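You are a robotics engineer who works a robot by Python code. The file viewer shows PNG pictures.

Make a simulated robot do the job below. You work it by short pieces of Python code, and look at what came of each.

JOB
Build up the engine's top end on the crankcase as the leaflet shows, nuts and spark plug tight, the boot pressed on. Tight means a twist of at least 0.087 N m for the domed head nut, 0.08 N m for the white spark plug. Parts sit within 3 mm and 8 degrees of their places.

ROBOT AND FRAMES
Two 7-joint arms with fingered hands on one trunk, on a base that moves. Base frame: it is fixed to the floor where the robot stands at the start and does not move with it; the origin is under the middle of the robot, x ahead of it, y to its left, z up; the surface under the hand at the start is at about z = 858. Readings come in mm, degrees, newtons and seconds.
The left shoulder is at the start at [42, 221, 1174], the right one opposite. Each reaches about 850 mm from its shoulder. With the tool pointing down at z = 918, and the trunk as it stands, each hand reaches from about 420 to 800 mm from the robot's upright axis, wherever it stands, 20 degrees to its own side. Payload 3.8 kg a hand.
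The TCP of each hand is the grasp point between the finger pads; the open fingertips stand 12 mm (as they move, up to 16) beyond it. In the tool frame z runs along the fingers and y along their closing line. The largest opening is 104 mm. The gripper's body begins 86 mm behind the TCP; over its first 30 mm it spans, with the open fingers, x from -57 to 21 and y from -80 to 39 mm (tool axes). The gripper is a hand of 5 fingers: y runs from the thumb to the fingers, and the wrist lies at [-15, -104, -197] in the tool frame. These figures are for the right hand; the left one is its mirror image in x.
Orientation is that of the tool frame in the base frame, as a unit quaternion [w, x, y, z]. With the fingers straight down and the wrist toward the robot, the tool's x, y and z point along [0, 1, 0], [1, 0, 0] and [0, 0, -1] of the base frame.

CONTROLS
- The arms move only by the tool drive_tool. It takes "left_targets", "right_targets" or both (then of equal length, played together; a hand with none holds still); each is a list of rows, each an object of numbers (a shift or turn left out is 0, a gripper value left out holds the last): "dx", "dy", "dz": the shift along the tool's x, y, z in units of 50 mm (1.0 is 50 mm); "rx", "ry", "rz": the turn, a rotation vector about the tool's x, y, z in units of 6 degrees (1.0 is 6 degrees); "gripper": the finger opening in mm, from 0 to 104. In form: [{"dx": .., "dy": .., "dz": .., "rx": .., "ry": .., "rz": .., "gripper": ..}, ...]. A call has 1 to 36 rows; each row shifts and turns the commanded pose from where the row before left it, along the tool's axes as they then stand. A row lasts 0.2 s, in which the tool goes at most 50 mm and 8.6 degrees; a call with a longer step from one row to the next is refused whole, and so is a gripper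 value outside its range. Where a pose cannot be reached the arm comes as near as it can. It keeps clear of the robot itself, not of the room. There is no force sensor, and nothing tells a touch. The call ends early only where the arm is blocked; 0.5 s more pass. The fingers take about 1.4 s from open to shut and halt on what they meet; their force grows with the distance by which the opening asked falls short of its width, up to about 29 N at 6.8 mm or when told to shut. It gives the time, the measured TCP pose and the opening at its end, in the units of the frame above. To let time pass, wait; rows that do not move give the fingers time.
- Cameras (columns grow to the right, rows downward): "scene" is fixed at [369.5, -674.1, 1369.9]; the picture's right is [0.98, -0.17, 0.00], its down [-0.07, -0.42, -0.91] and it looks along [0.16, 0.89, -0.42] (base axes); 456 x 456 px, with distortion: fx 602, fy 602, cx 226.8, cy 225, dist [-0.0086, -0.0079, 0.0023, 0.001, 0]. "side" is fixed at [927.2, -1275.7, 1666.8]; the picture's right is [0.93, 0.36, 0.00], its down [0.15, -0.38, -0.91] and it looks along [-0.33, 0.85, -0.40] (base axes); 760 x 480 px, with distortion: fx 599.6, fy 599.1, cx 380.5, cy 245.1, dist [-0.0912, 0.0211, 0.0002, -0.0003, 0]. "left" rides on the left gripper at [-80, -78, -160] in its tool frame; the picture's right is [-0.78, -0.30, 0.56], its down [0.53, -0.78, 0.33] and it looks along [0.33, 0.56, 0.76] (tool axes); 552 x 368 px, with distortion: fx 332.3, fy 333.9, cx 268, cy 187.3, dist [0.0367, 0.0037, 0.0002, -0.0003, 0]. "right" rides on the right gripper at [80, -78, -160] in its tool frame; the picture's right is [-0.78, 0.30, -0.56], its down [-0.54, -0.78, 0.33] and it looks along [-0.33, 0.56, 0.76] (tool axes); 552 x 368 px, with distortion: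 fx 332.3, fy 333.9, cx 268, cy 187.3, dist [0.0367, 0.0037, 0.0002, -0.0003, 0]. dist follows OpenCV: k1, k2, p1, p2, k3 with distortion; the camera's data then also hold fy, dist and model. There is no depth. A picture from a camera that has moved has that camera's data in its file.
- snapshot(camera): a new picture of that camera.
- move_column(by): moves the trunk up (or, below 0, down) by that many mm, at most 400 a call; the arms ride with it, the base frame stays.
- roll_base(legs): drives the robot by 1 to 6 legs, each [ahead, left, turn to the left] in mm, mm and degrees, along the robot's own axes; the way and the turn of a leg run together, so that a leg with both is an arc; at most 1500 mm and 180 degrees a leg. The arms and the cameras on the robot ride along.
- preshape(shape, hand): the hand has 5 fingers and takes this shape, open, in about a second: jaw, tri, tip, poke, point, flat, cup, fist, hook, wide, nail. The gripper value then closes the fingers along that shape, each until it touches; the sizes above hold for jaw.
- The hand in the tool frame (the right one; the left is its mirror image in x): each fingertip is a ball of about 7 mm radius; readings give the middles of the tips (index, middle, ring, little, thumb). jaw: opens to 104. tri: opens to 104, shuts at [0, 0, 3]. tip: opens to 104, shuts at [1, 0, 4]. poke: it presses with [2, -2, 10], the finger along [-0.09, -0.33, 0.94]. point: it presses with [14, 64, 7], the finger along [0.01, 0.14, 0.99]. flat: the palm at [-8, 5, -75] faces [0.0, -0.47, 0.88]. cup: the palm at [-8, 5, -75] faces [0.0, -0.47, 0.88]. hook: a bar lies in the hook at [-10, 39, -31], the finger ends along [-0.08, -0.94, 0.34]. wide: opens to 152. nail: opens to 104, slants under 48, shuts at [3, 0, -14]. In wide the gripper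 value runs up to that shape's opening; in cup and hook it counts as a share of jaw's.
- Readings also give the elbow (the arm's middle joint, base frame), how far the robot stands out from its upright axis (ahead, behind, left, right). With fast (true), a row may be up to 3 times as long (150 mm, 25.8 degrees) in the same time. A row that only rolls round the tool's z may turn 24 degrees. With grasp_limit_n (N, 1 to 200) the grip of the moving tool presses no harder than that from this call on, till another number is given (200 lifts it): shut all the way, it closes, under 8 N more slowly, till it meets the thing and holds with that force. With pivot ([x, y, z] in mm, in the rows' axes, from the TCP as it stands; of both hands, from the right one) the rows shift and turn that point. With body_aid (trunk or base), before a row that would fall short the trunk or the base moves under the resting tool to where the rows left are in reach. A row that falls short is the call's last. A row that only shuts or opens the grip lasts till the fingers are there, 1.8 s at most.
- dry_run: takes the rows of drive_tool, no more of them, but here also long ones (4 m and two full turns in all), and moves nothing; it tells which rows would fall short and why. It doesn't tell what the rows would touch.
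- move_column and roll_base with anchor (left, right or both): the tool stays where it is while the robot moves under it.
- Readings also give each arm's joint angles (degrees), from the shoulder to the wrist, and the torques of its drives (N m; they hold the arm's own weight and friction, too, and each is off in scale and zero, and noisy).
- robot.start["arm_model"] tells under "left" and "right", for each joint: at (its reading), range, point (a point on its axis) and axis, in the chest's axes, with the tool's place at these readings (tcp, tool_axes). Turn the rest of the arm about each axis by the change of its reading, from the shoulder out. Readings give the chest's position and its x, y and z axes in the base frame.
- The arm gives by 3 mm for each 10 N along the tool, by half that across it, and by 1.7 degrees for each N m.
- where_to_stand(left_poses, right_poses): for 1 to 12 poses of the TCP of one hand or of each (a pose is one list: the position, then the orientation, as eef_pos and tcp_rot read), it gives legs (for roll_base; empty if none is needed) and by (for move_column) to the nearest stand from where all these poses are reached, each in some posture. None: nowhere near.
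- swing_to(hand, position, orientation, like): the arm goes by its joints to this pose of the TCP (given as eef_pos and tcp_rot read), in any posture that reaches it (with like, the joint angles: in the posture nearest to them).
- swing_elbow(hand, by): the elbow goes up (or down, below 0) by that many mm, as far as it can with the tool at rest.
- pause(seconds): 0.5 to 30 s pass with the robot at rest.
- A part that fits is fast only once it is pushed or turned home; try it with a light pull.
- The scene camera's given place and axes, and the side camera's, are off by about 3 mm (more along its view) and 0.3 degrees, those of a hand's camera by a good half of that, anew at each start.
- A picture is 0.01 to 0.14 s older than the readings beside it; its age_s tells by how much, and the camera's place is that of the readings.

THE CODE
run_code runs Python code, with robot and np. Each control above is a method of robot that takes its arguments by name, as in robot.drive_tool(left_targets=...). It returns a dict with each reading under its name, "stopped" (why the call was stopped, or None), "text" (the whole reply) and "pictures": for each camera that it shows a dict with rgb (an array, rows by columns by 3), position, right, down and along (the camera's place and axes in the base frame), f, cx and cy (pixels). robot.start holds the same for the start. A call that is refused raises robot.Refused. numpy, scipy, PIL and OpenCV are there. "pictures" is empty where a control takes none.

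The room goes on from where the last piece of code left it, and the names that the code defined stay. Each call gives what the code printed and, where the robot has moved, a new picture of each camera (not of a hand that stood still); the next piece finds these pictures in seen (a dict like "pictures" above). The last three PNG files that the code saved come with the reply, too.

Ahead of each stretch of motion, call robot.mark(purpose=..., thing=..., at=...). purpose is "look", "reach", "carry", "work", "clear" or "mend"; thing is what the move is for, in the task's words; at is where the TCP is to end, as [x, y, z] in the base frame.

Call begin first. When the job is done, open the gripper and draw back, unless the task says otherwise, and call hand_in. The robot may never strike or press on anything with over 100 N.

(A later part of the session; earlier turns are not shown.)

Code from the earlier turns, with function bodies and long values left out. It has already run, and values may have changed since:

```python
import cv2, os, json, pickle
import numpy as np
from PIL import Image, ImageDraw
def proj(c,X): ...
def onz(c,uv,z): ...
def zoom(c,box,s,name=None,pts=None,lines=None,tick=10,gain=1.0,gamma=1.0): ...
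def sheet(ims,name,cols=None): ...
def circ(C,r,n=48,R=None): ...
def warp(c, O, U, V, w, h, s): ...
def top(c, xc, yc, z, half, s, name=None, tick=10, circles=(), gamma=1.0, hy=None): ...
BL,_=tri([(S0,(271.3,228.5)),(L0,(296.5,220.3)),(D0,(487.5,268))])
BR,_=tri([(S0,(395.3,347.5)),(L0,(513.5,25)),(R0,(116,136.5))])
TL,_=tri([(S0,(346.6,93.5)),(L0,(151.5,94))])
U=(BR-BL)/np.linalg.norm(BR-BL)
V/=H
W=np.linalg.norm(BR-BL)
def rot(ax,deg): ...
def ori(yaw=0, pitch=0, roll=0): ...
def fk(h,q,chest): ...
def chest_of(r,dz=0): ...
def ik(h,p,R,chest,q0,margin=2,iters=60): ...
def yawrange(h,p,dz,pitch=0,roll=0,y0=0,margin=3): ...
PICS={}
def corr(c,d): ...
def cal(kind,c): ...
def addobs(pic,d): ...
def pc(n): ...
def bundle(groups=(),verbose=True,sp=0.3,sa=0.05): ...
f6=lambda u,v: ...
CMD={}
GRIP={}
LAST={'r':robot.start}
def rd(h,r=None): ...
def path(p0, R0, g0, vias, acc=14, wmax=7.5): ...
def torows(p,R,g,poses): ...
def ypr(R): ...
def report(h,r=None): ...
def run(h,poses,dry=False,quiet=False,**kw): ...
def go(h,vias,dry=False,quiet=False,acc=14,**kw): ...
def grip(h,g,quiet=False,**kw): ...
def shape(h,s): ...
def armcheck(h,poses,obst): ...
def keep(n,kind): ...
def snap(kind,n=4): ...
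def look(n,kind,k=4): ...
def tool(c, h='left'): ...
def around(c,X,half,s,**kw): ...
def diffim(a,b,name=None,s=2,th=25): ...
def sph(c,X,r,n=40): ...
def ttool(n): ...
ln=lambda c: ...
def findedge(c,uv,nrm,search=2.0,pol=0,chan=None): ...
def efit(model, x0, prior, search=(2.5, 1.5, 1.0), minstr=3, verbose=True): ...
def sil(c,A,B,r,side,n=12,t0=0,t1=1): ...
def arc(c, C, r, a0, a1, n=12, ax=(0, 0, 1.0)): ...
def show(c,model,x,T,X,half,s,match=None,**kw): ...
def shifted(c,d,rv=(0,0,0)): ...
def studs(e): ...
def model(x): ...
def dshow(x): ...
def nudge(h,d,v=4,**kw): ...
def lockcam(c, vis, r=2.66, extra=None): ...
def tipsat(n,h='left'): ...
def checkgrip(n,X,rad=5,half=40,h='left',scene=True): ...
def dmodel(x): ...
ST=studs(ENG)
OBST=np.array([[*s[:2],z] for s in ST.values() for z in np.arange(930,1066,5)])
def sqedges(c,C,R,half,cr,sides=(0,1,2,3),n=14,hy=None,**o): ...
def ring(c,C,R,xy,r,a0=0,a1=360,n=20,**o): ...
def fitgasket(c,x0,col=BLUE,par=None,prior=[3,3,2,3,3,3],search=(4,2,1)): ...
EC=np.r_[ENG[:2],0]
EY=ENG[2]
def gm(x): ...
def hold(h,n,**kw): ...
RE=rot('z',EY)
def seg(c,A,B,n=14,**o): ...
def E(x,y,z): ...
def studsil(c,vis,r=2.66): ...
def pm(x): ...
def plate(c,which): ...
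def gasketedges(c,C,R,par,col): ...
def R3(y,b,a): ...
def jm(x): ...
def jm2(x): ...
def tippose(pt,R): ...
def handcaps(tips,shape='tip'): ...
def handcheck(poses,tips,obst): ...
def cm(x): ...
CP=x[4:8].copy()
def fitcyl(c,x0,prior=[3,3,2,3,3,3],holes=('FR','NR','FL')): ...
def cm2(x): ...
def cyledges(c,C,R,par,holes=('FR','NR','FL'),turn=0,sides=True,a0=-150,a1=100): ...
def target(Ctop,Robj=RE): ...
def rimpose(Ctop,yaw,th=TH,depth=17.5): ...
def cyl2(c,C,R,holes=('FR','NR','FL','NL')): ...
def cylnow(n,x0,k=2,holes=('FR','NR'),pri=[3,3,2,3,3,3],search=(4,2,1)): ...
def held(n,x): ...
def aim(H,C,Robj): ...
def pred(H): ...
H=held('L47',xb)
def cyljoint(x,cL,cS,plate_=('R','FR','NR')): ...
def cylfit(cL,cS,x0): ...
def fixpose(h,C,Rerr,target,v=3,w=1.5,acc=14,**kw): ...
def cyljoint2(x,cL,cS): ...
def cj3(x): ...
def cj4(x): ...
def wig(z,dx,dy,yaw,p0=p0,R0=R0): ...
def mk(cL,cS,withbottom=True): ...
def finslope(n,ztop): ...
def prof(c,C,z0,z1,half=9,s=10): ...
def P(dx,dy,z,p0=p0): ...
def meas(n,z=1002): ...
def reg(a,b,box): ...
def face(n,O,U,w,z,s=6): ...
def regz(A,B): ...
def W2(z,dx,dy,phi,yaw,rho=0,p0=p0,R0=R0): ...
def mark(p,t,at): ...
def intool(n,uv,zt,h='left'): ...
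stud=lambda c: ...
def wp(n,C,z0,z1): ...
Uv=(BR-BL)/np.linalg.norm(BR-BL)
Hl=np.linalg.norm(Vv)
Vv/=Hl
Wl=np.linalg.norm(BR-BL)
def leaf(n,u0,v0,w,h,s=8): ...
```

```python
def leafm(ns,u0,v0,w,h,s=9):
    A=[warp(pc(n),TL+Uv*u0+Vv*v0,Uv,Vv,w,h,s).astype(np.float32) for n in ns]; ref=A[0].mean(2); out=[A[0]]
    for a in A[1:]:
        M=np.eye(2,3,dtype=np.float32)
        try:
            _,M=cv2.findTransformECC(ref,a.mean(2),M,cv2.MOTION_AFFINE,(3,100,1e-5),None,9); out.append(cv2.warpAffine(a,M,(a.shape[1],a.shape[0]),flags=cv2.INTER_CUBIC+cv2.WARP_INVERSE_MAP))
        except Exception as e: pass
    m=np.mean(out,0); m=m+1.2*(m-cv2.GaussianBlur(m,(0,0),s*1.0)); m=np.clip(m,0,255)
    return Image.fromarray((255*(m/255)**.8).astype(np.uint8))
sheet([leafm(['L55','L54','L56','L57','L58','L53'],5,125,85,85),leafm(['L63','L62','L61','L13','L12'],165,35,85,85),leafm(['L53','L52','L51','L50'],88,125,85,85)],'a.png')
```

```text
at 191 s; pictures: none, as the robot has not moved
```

View /workdir/runs/start0/a.png

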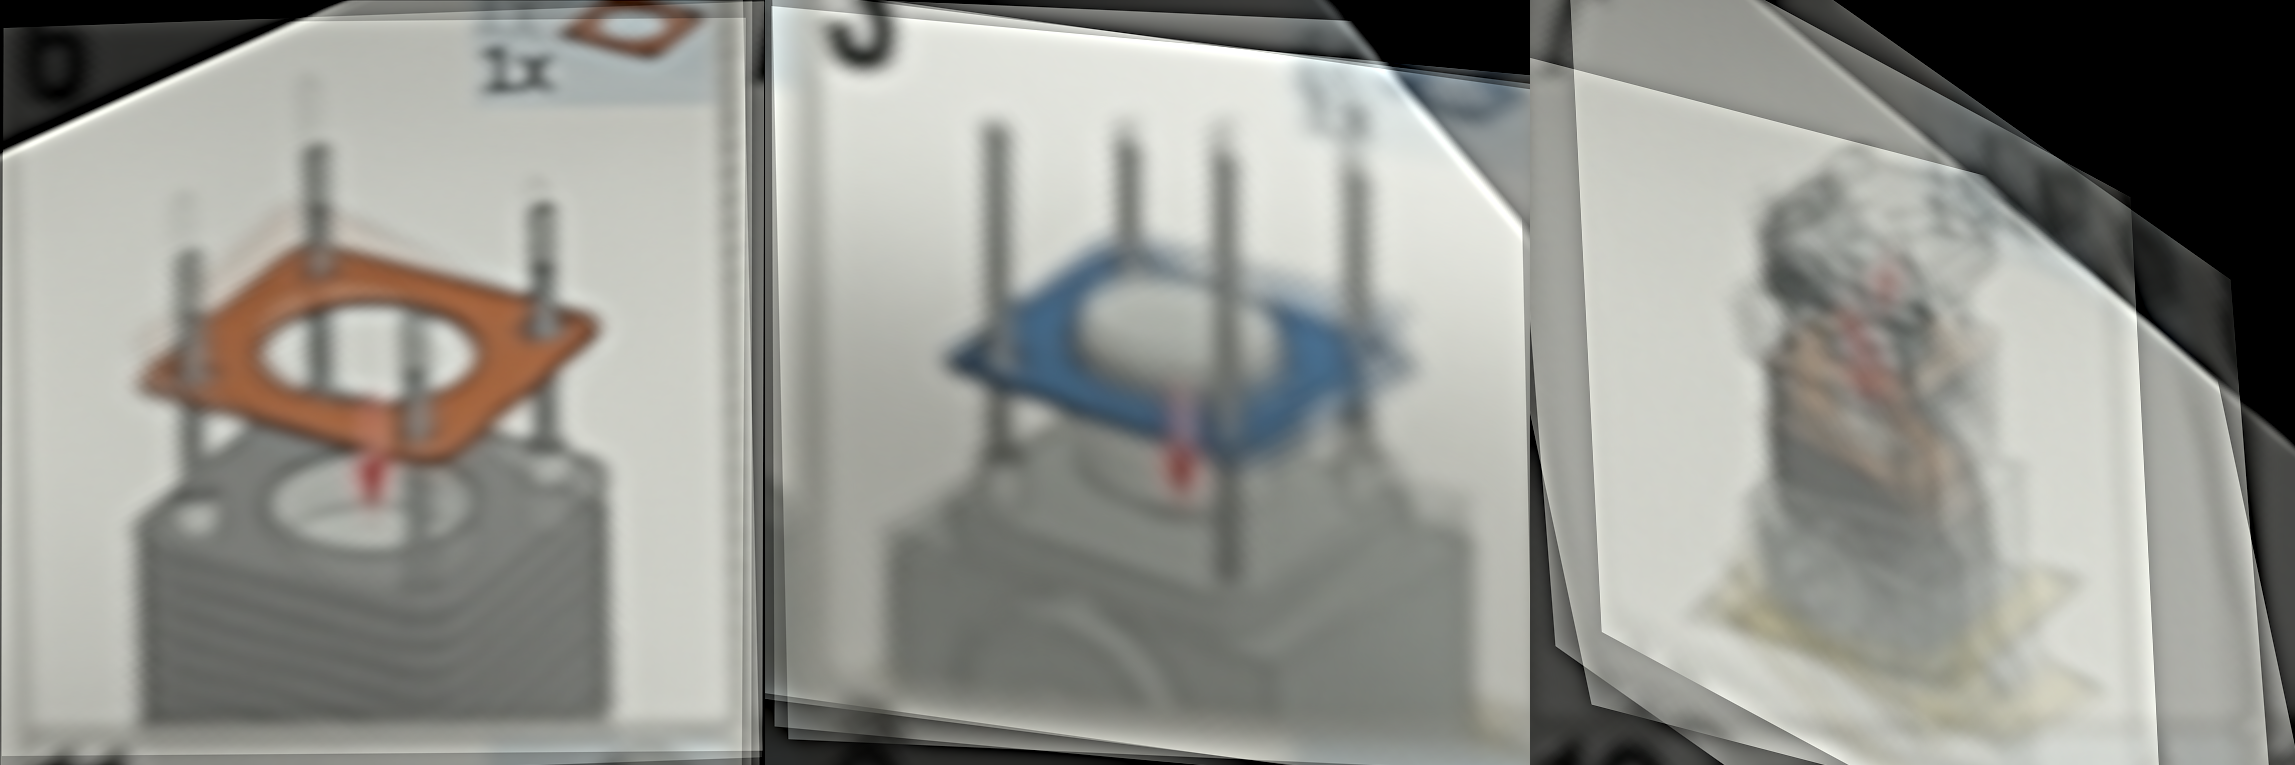

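```python
cL=lockcam(look('L63','left',12),dict(NL=(1015,1045),NR=(1005,1045),FR=(1005,1045)),r=2.8)
c61=lockcam(pc('L61'),dict(NL=(1005,1040),NR=(1005,1045),FR=(1005,1045)),r=2.8)
c62=lockcam(pc('L62'),dict(NL=(1005,1040),NR=(1005,1045),FR=(1005,1045)),r=2.8)
s=ST['NL']
sheet([top(c,*s,z,12,22,tick=0,gamma=.6,circles=[(*s,3),(*s,r)]) for c,z,r in ((c61,991,5.3),(cL,991,5.3),(cL,1005,4.8))]+[top(c,*ST['FR'],991,12,22,tick=0,gamma=.6,circles=[(*ST['FR'],3),(*ST['FR'],5.3)]) for c in (c61,cL)]+[leafm(['L57'],15,160,60,40,8.8)],'a.png',3)
def cyltop(c,x0):
    def m(x):
        C=np.r_[x[:2],x[2]]; R=rot('z',x[3]); return [ring(c,C,R,(0,0),CP[1],0,360,n=60,pol=-1)]
    return efit(m,x0,[2,2,.3,.01],search=(2,1))[0]
for c in (c61,c62,cL): print(RE.T@(cyltop(c,[*EC[:2],991,EY])[:3]-EC))
```

```text
fit [-0.73  0.45  0.    0.    0.01  0.01] sd [0.18 0.15 0.8  0.04 0.04 0.03] rms 0.28
fit [-0.15 -0.12  0.    0.    0.    0.02] sd [0.2  0.18 0.8  0.04 0.04 0.04] rms 0.24
fit [-0.02  0.3   0.    0.01  0.    0.02] sd [0.19 0.18 0.8  0.04 0.04 0.04] rms 0.28
fit [472.98 179.56 992.07  10.77] sd [0.15 0.05 0.29 0.01] rms 0.10
[ -1.41  -0.52 992.07]
fit [473.04 179.48 991.37  10.77] sd [0.13 0.05 0.25 0.01] rms 0.11
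[ -1.37  -0.61 991.37]
fit [473.37 179.68 990.84  10.77] sd [0.12 0.05 0.2  0.01] rms 0.12
[ -1.01  -0.47 990.84]
at 191 s; pictures: a.png
```

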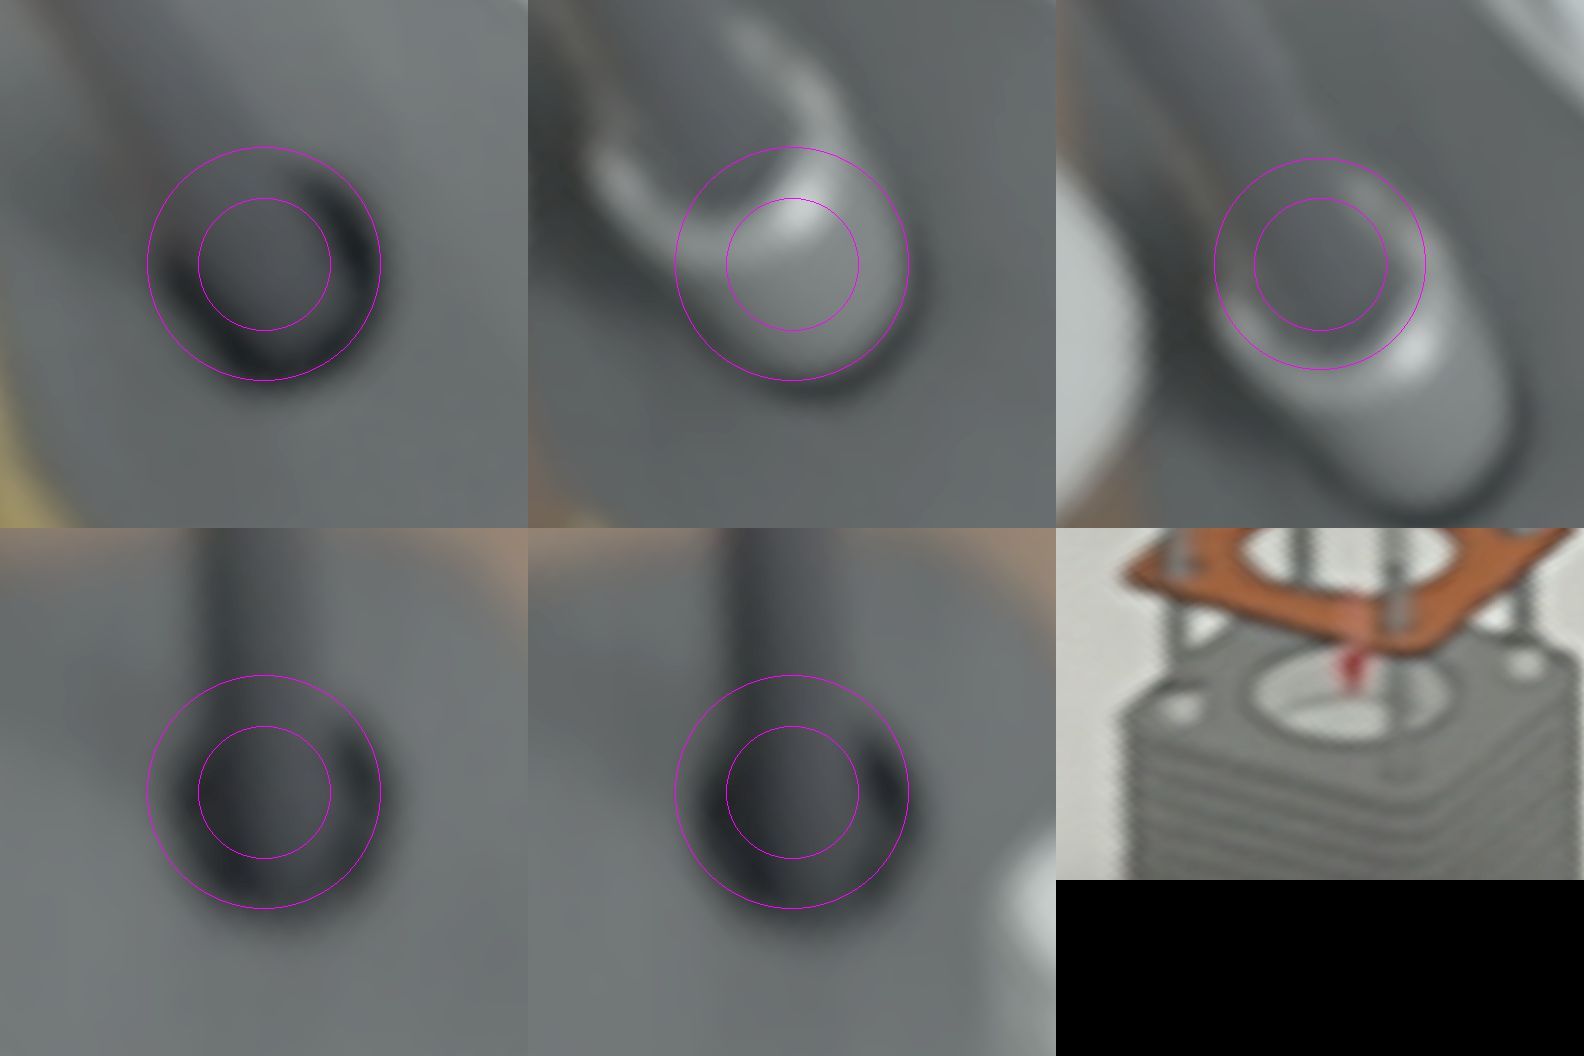

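```python
tips=np.array(LAST['r']['left_fingertips']); it=tips[0]
OFF=np.array([0.8,1.3,0.5])
Rp=ori(-15,0,-8); u=np.array([.87,.5,0]); S_=np.r_[ST['NL'],0]
tp=lambda d,z:S_+u*d+[0,0,z]-Rp@it-OFF
studpts=np.array([[*ST[k],z] for k in ST for z in np.arange(1005,1065,3)])
vi=[dict(p=tp(19,1030),R=Rp,v=12,b=6),dict(p=tp(17,1001.5),v=12,b=2),dict(p=tp(9.8,1001.5),v=2.5,b=0),dict(p=tp(15,1002.5),v=3)]
ps=path(*CMD['left'],GRIP['left'],vi); print(len(ps),handcheck(ps,tips,studpts),tp(17,1001.5))
mark('work','dowel',tp(9.8,1001.5))
go('left',vi[:2],quiet=True)
cL=look('L64','left',4); cS=look('S64','scene',4); p,R=tool(PICS['L64'][1]); print(p-CMD['left'][0]); tw=tipsat('L64'); print(tw[0]-S_)
X=np.r_[ST['NL'],998]
sheet([around(c,X,h,420/h,gamma=.6,lines=[proj(c,circ([*ST['NL'],z],4.9)) for z in (991,1005)]+[(proj(c,sph(c,tw[0],7)),1)]) for c,h in ((cL,50),(cS,25))],'a.png')
```

```text
9 (np.float64(3.4), 6, 2, array([ 438.,  205., 1005.])) [ 433.44  218.14 1006.02]
[0.23 0.96 0.59]
[  14.25    8.28 1001.55]
at 192 s; pictures: scene, left, side, a.png
```

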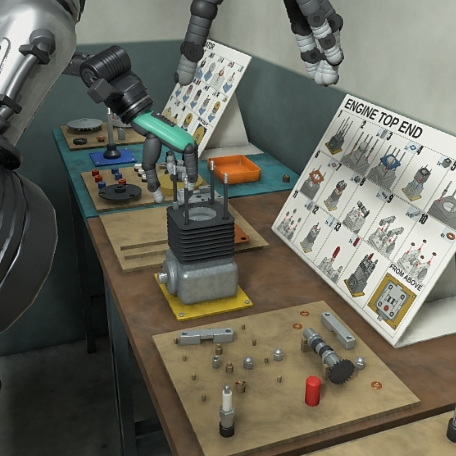

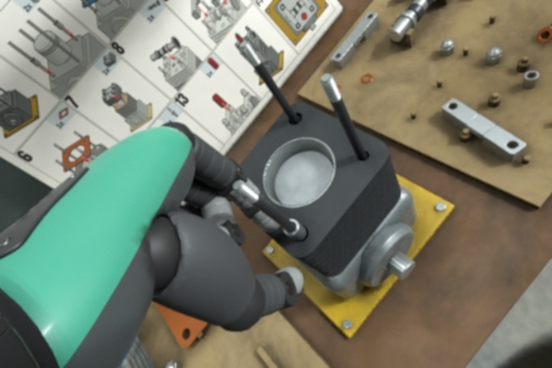

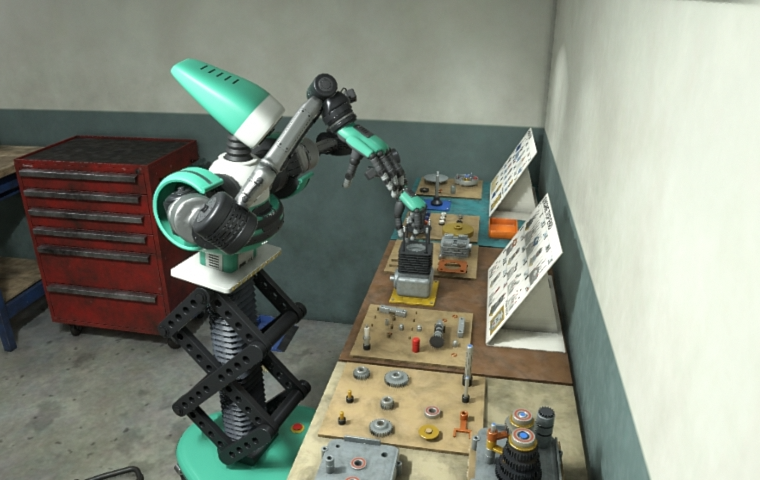

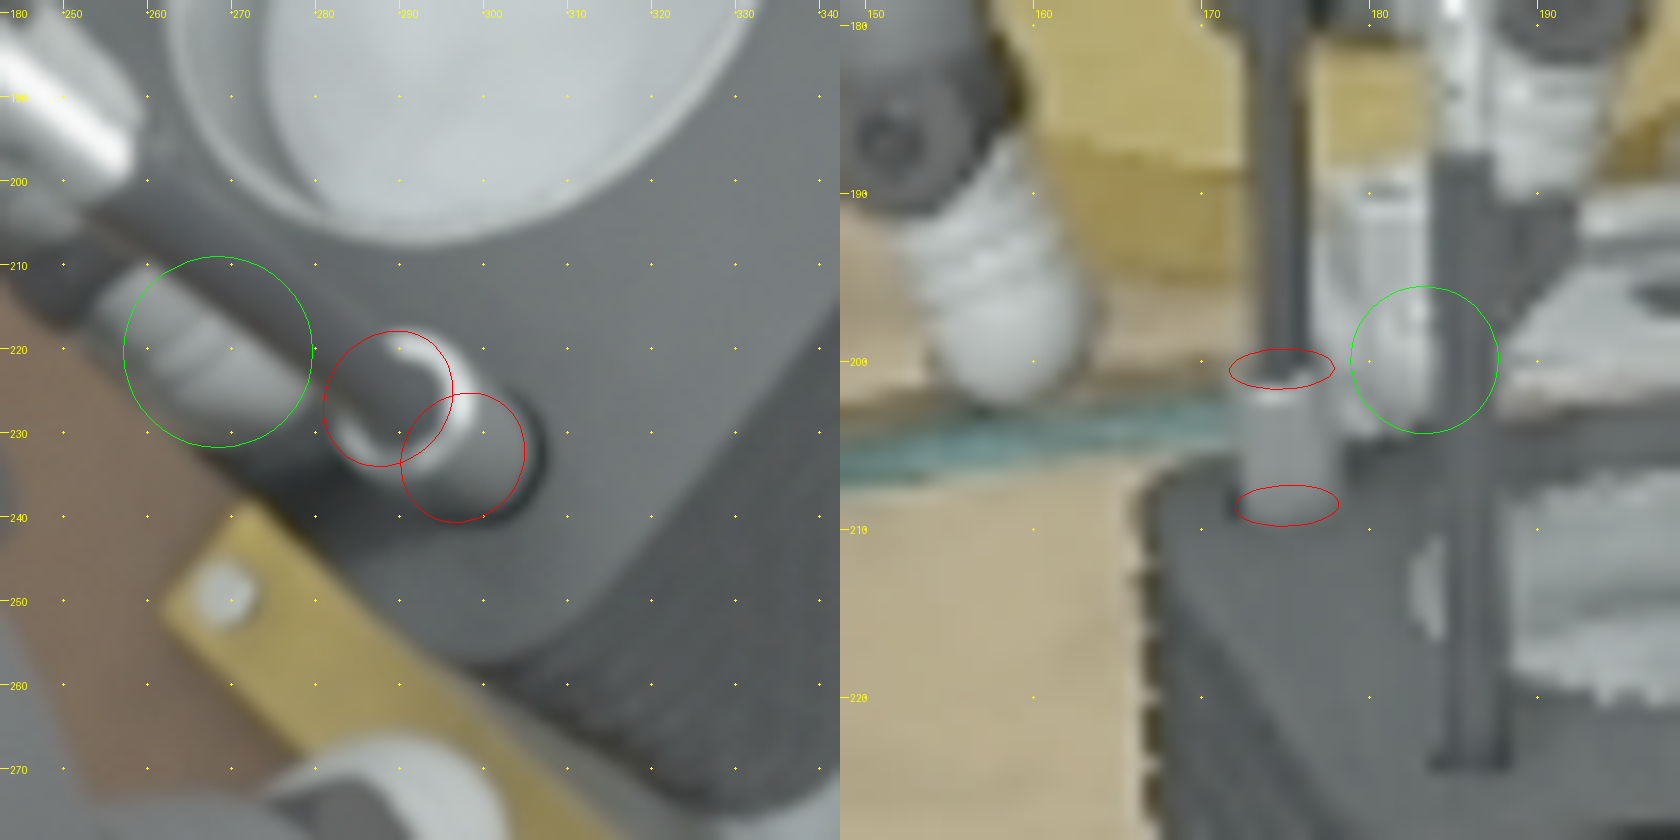

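```python
p0=CMD['left'][0]
go('left',[dict(p=p0-u*6.3,v=2.5,b=0)],quiet=True)
print(LAST['r']['left_fingertips'][0])
go('left',[dict(p=p0-u*1+[0,0,1],v=3)])
cL=look('L65','left',4); cS=look('S65','scene',4); tw=tipsat('L65'); print(tw[0]-S_)
sheet([around(c,X,h,420/h,gamma=.6,lines=[proj(c,circ([*ST['NL'],z],4.9)) for z in (991,1005)]+[(proj(c,sph(c,tw[0],7)),1)]) for c,h in ((cL,50),(cS,25))],'a.png')
```

```text
[0.4, 20.3, 5.2]
left t 193.8 cmd [ 432.57  217.64 1007.02] read-cmd [1.03 2.46 0.68] rot [0.24 0.   0.34] ypr [-14.66   0.06  -7.77] w 24.0 stop None
   q [114.2, 84.0, -103.3, 131.7, 78.2, -57.8, 39.9] tq [7.82, -0.82, 5.9, -0.16, -0.16, 0.64, -0.06] chest [3.0, -0.4, 1181.0]
   tips [[-0.4, 18.0, 4.1], [9.2, -3.0, -47.3], [24.5, -7.0, -54.8], [37.1, -8.5, -61.9], [0.4, -20.1, 3.1]]
[  12.73    8.92 1003.18]
at 194 s; pictures: scene, side, a.png
```

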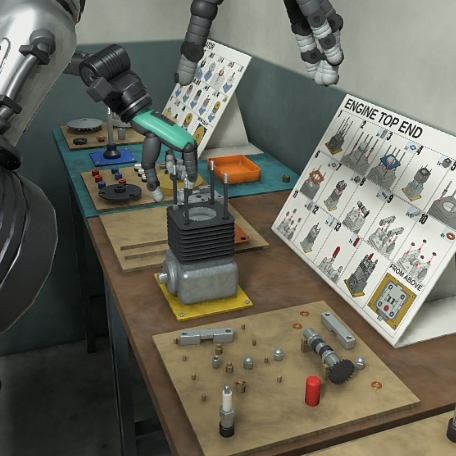

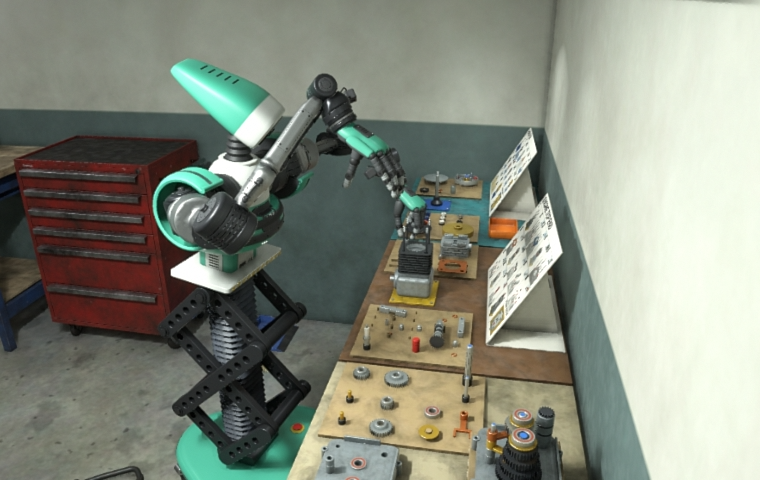

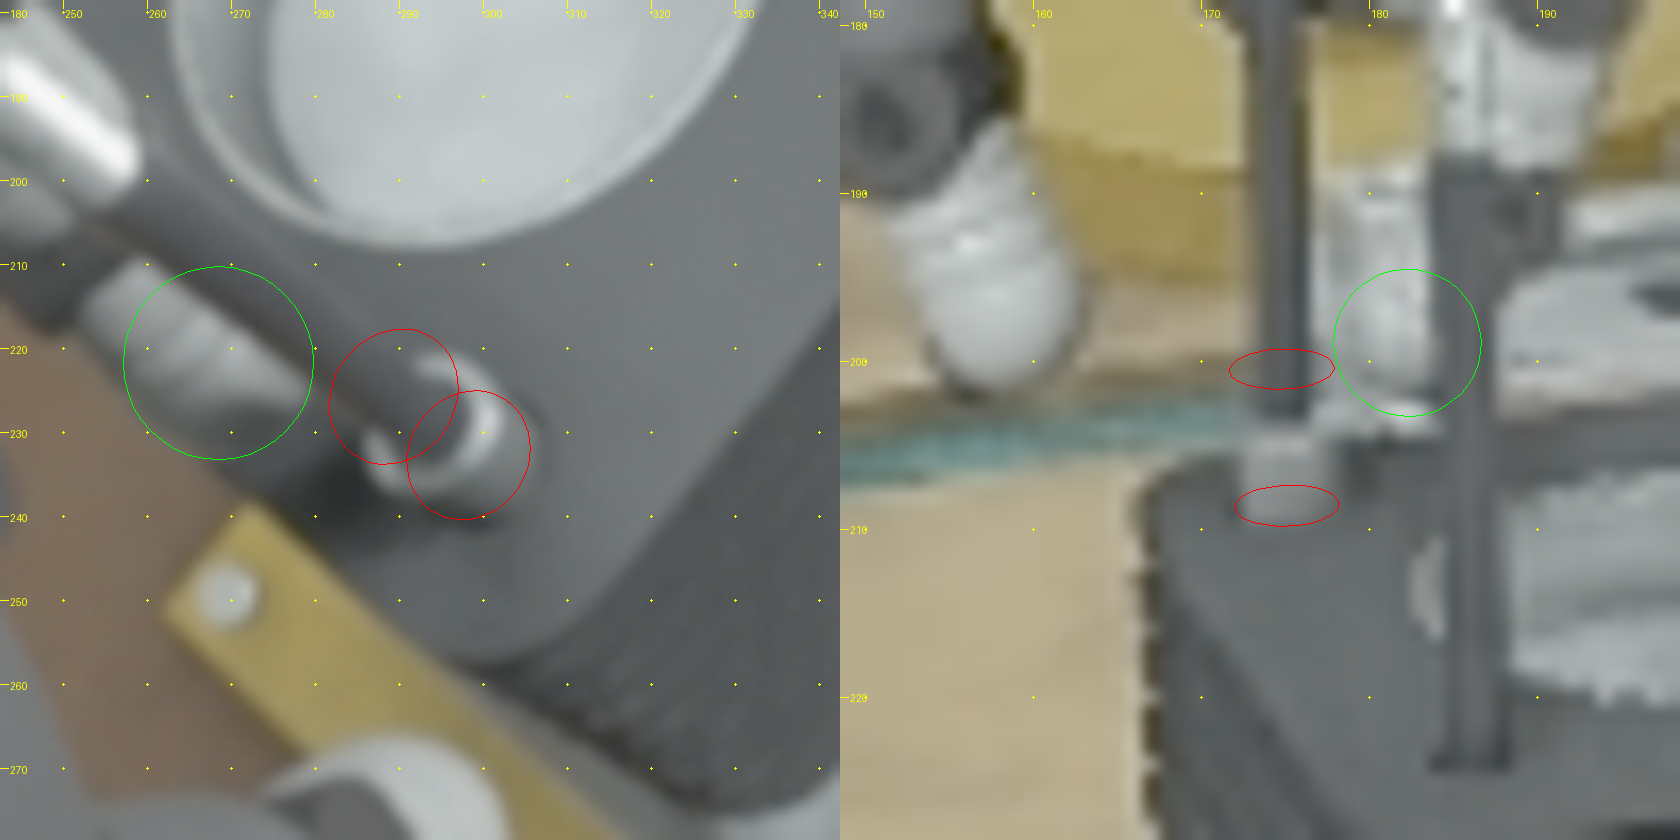

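```python
ims=[]
for n,z in (('L48',None),('L49',None),('L50',None),('L51',None)):
    c=pc(n); a=c['rgb'][205:255,295:345].astype(float); ims.append(Image.fromarray(np.clip(a*3,0,255).astype(np.uint8)).resize((500,500),Image.BICUBIC))
sheet(ims+[wp('S65',ST['NL'],977,1022)],'a.png')
c=pc('L51'); C=E(31.06+1.2,-31.06+.3,1119.4); v=C-c['position']; print(v,[proj(c,C-[0,0,d]) for d in (0,4,7,10)])
sheet([leafm([n],15,160,60,40,12) for n in ('L57','L58','L54','L64')],'b.png',2)
```

```text
[  -1.4    52.52 -161.43] [array([316.8 , 232.29]), array([319.1, 231.5]), array([320.77, 230.92]), array([322.38, 230.36])]
at 194 s; pictures: b.png
```

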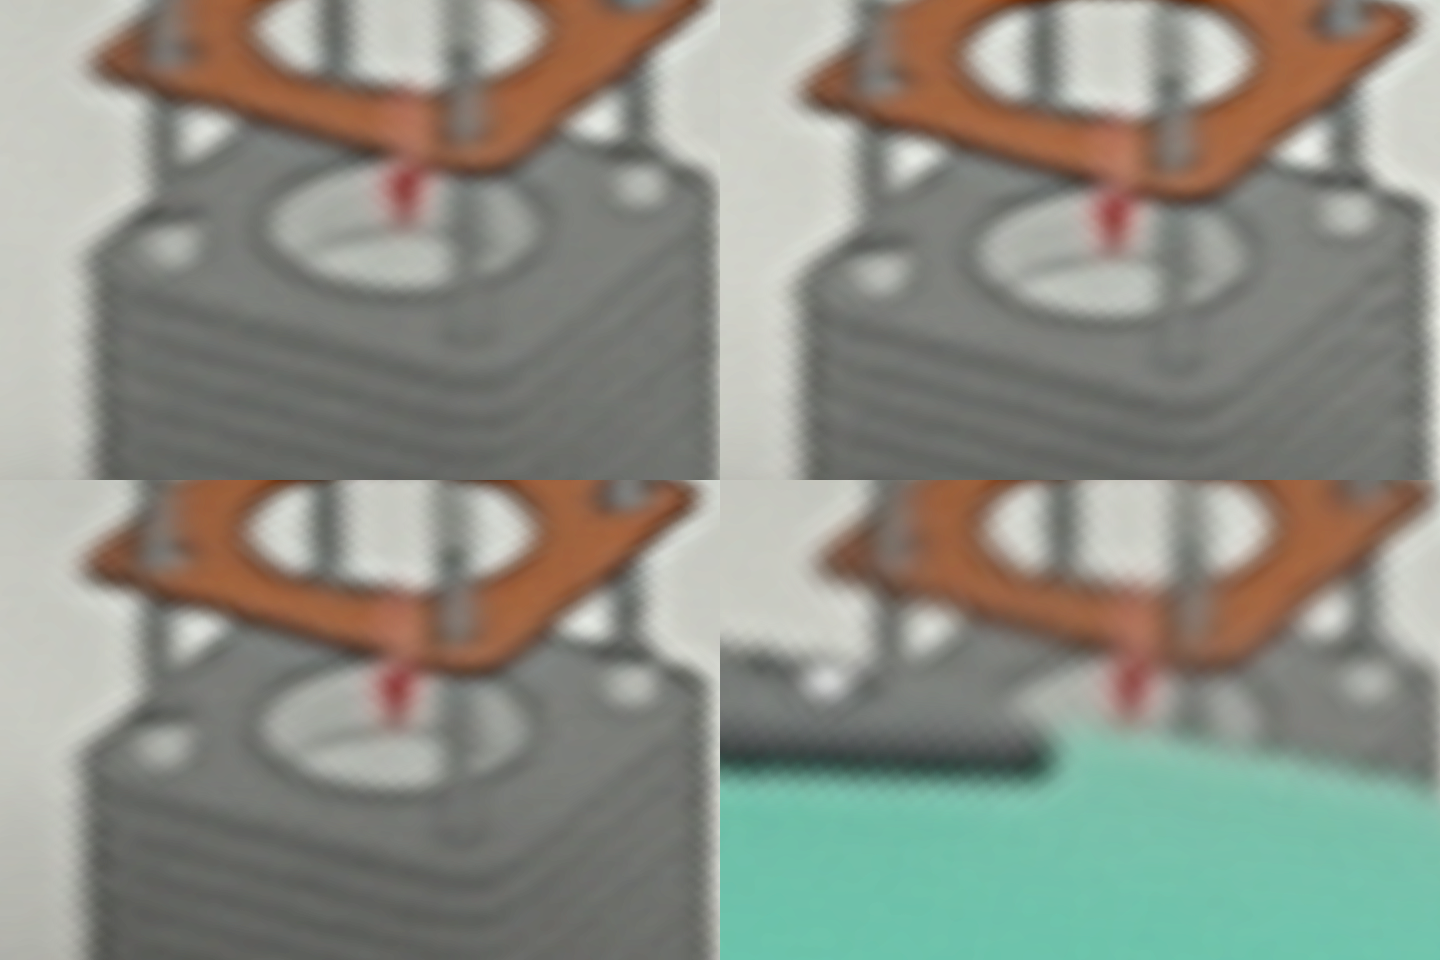

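View /workdir/runs/start0/a.png

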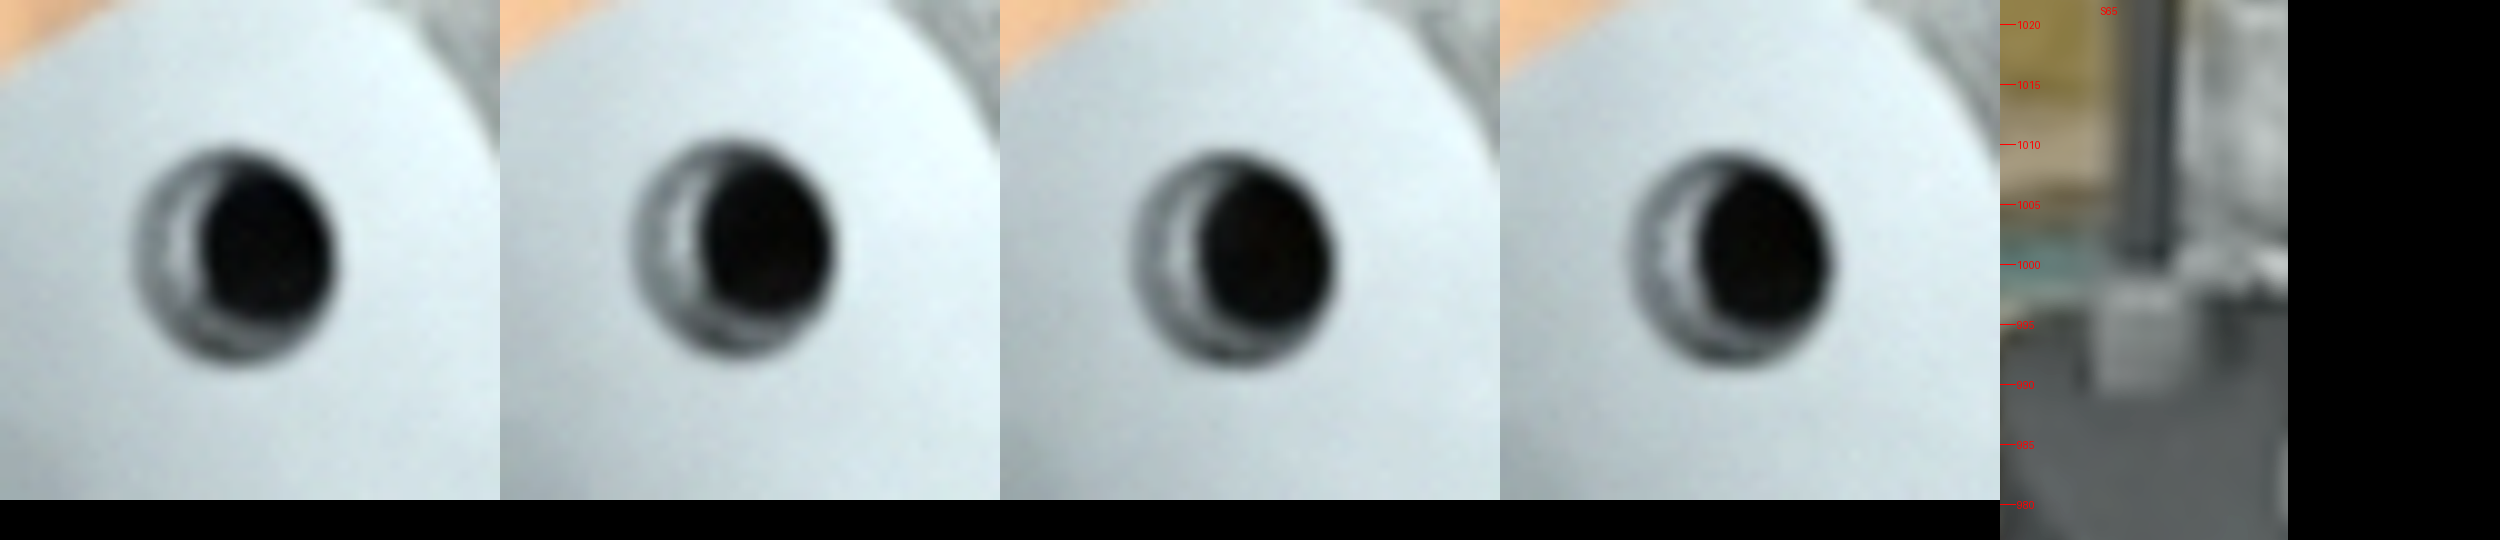

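```python
c61=lockcam(pc('L61'),dict(NL=(1005,1040),NR=(1005,1045),FR=(1005,1045)),r=2.8)
ims=[top(c,490,-30,z,70,6,tick=10,gamma=.9,circles=[(465.3,-30.3,4.9)]) for c,z in ((c61,872.2),(pc('L9'),872.2))]
sheet(ims,'a.png')
sheet([top(pc(n),490,-30,858,70,6,tick=10,gamma=.9,circles=[(465.3,-30.3,4.9)]) for n in ('R3','S65')],'b.png')
```

```text
fit [-0.15 -0.12  0.    0.    0.    0.02] sd [0.2  0.18 0.8  0.04 0.04 0.04] rms 0.24
at 194 s; pictures: a.png, b.png
```

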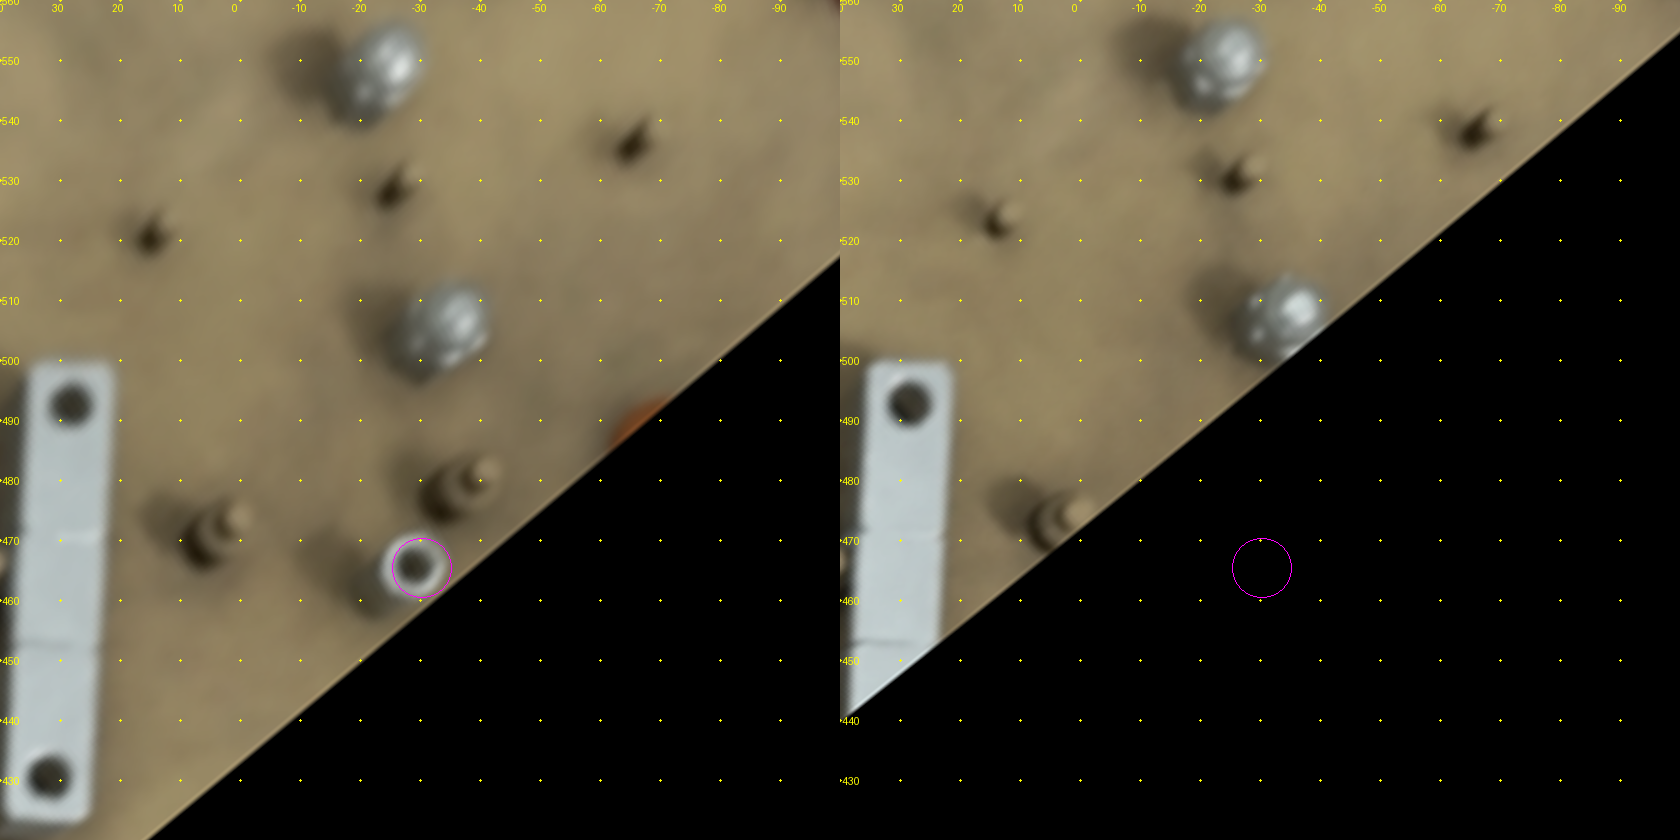

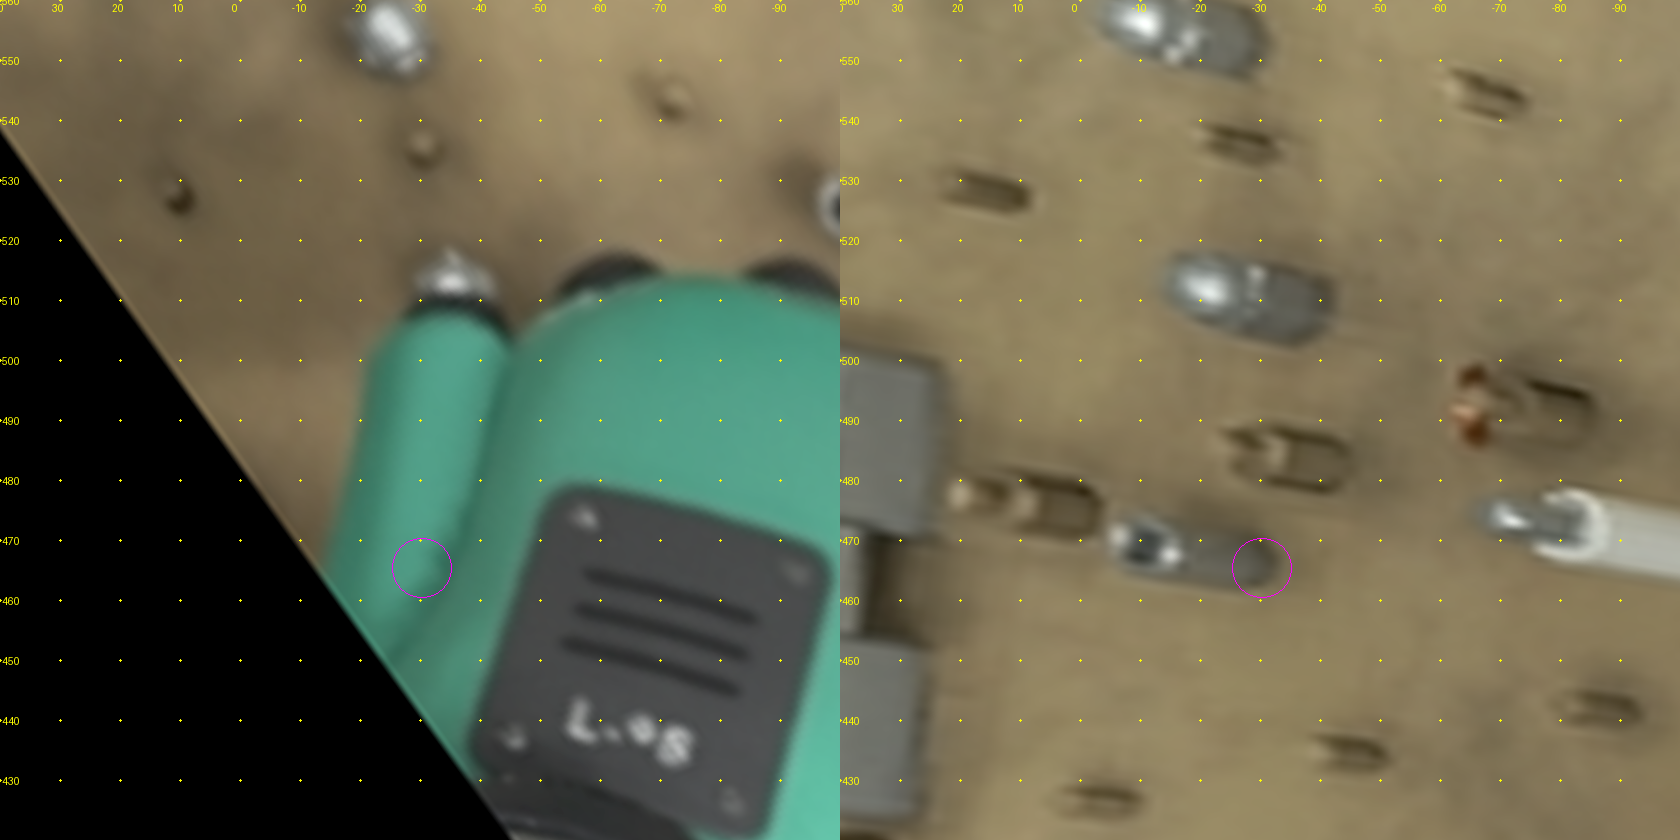

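```python
DA=np.array([465.7,-29.3]); Rg=ori(30,0,-16); MID=np.array([-0.4,-0.4,3.7]); OFF=np.array([0.6,1.2,1.0])
g=np.r_[DA,869.3]-Rg@MID-OFF; p0,R0=CMD['left']
vi=[dict(p=p0+[2,1,25],v=20,b=8),dict(p=p0+[2,1,88],v=35,b=14),dict(p=[455,90,1095],R=ori(8,0,-12),b=50),dict(p=g+[0,0,75],R=Rg,b=45),dict(p=g+[0,0,22],v=25,b=5),dict(p=g,v=9)]
ps=path(p0,R0,24,vi); armcheck('left',ps,np.r_[OBST,studpts]); print(len(ps),handcheck(ps,LAST['r']['left_fingertips'],studpts))
r=go('left',vi,dry=True)
```

```text
{'fore': 83, 'wrist': 80, 'cam': 127, 'upper': 119} q [ 100.   17. -114.  111.   46.  -81.  140.] e 0.1
17 (np.float64(8.4), 0, 2, array([ 438.,  205., 1017.]))
17 rows: every row is in reach
left fingertips at the last pose, as now bent (base frame): [[482.0, -19.0, 868.0], [452.0, -10.0, 915.0], [440.0, 3.0, 918.0], [433.0, 14.0, 922.0], [449.0, -38.0, 869.0]]
at 194 s; pictures: scene, side
```

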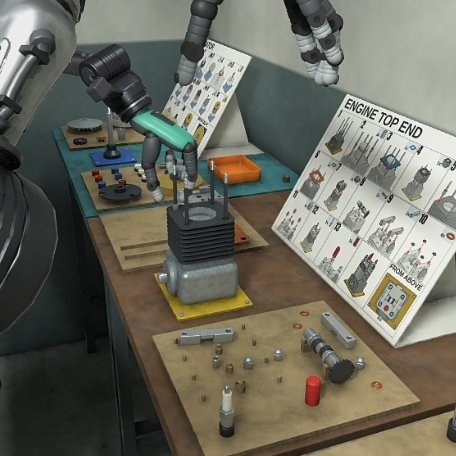

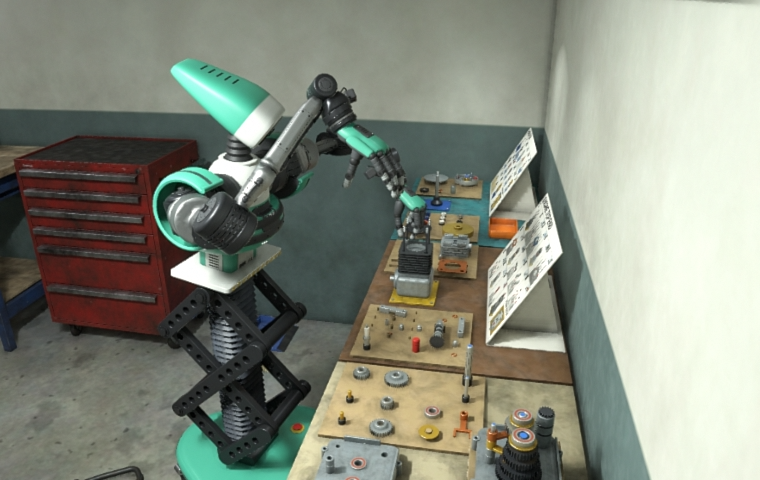

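```python
mark('reach','dowel',g)
go('left',vi)
cL,cS=checkgrip('66',np.r_[DA,872.2])
tw=tipsat('L66'); print((tw[0]+tw[4])/2)
```

```text
left t 197.7 cmd [464.74 -29.08 871.75] read-cmd [1.06 2.58 1.75] rot [ 0.19 -0.05 -0.1 ] ypr [ 29.9   -0.14 -15.86] w 23.8 stop None
   q [103.5, 16.5, -116.4, 111.0, 48.3, -79.2, 141.5] tq [13.7, 1.42, 5.57, 0.18, -0.6, -0.35, -0.02] chest [2.8, -0.6, 1181.4]
   tips [[0.6, 19.0, 3.8], [9.2, -3.0, -47.3], [24.5, -7.0, -54.8], [37.1, -8.5, -61.9], [0.4, -20.1, 3.1]]
cam tcp [464.99 -25.9  873.33] minus cmd [0.25 3.19 1.58]
[464.76 -26.56 869.87]
at 198 s; pictures: scene, left, side, a.png
```

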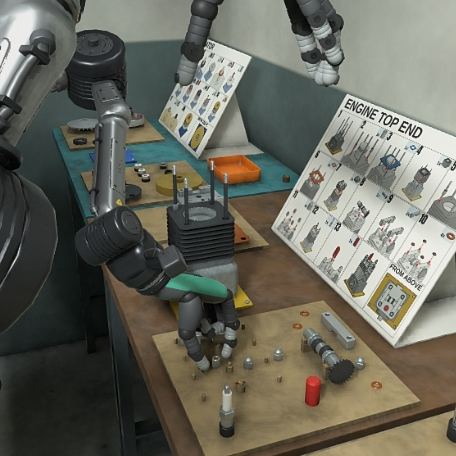

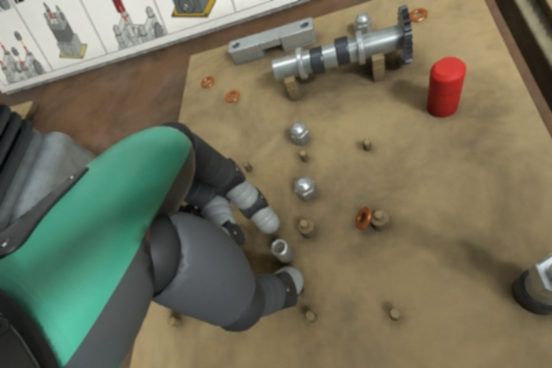

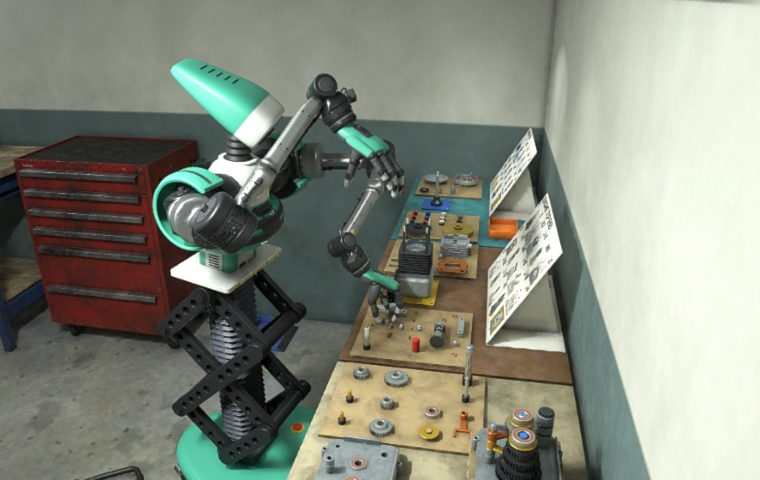

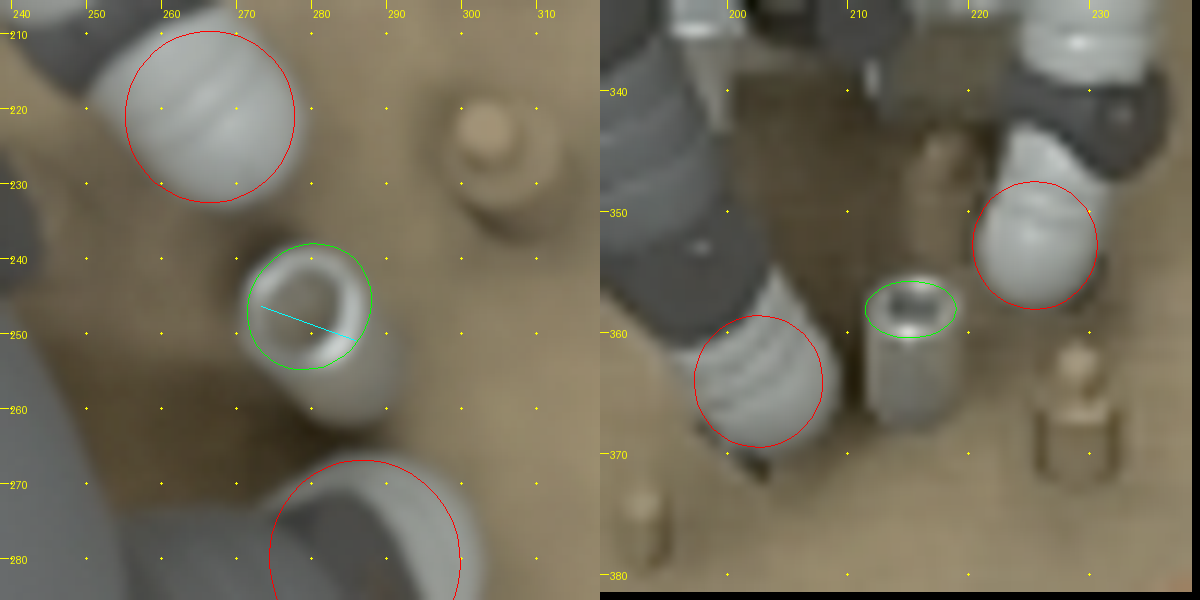

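```python
print(onz(cL,(278.7,246.3),872.2))
nudge('left',[0.4,-1.4,-0.3],quiet=True)
grip('left',0,grasp_limit_n=5)
cL=look('L67','left',8); cS=look('S67','scene',8)
sheet([around(c,np.r_[DA,868],h,350/h,gamma=.8) for c,h in ((cL,36),(cS,20))],'a.png')
```

```text
[465.65 -28.69 872.2 ]
left t 200.0 cmd [465.14 -30.48 871.45] read-cmd [1.46 1.78 2.25] rot [ 0.19 -0.05 -0.1 ] ypr [ 29.9   -0.14 -15.86] w 0.2 stop None
   q [103.3, 16.0, -116.2, 110.6, 48.4, -79.3, 141.5] tq [13.41, 1.0, 5.6, 0.02, -0.61, -0.36, -0.03] chest [2.9, -0.6, 1181.4]
   tips [[-1.8, 4.9, 3.6], [9.7, -2.9, -48.6], [25.0, -6.6, -57.9], [36.6, -8.8, -64.1], [0.0, -8.1, 2.8]]
at 200 s; pictures: scene, left, side, a.png
```

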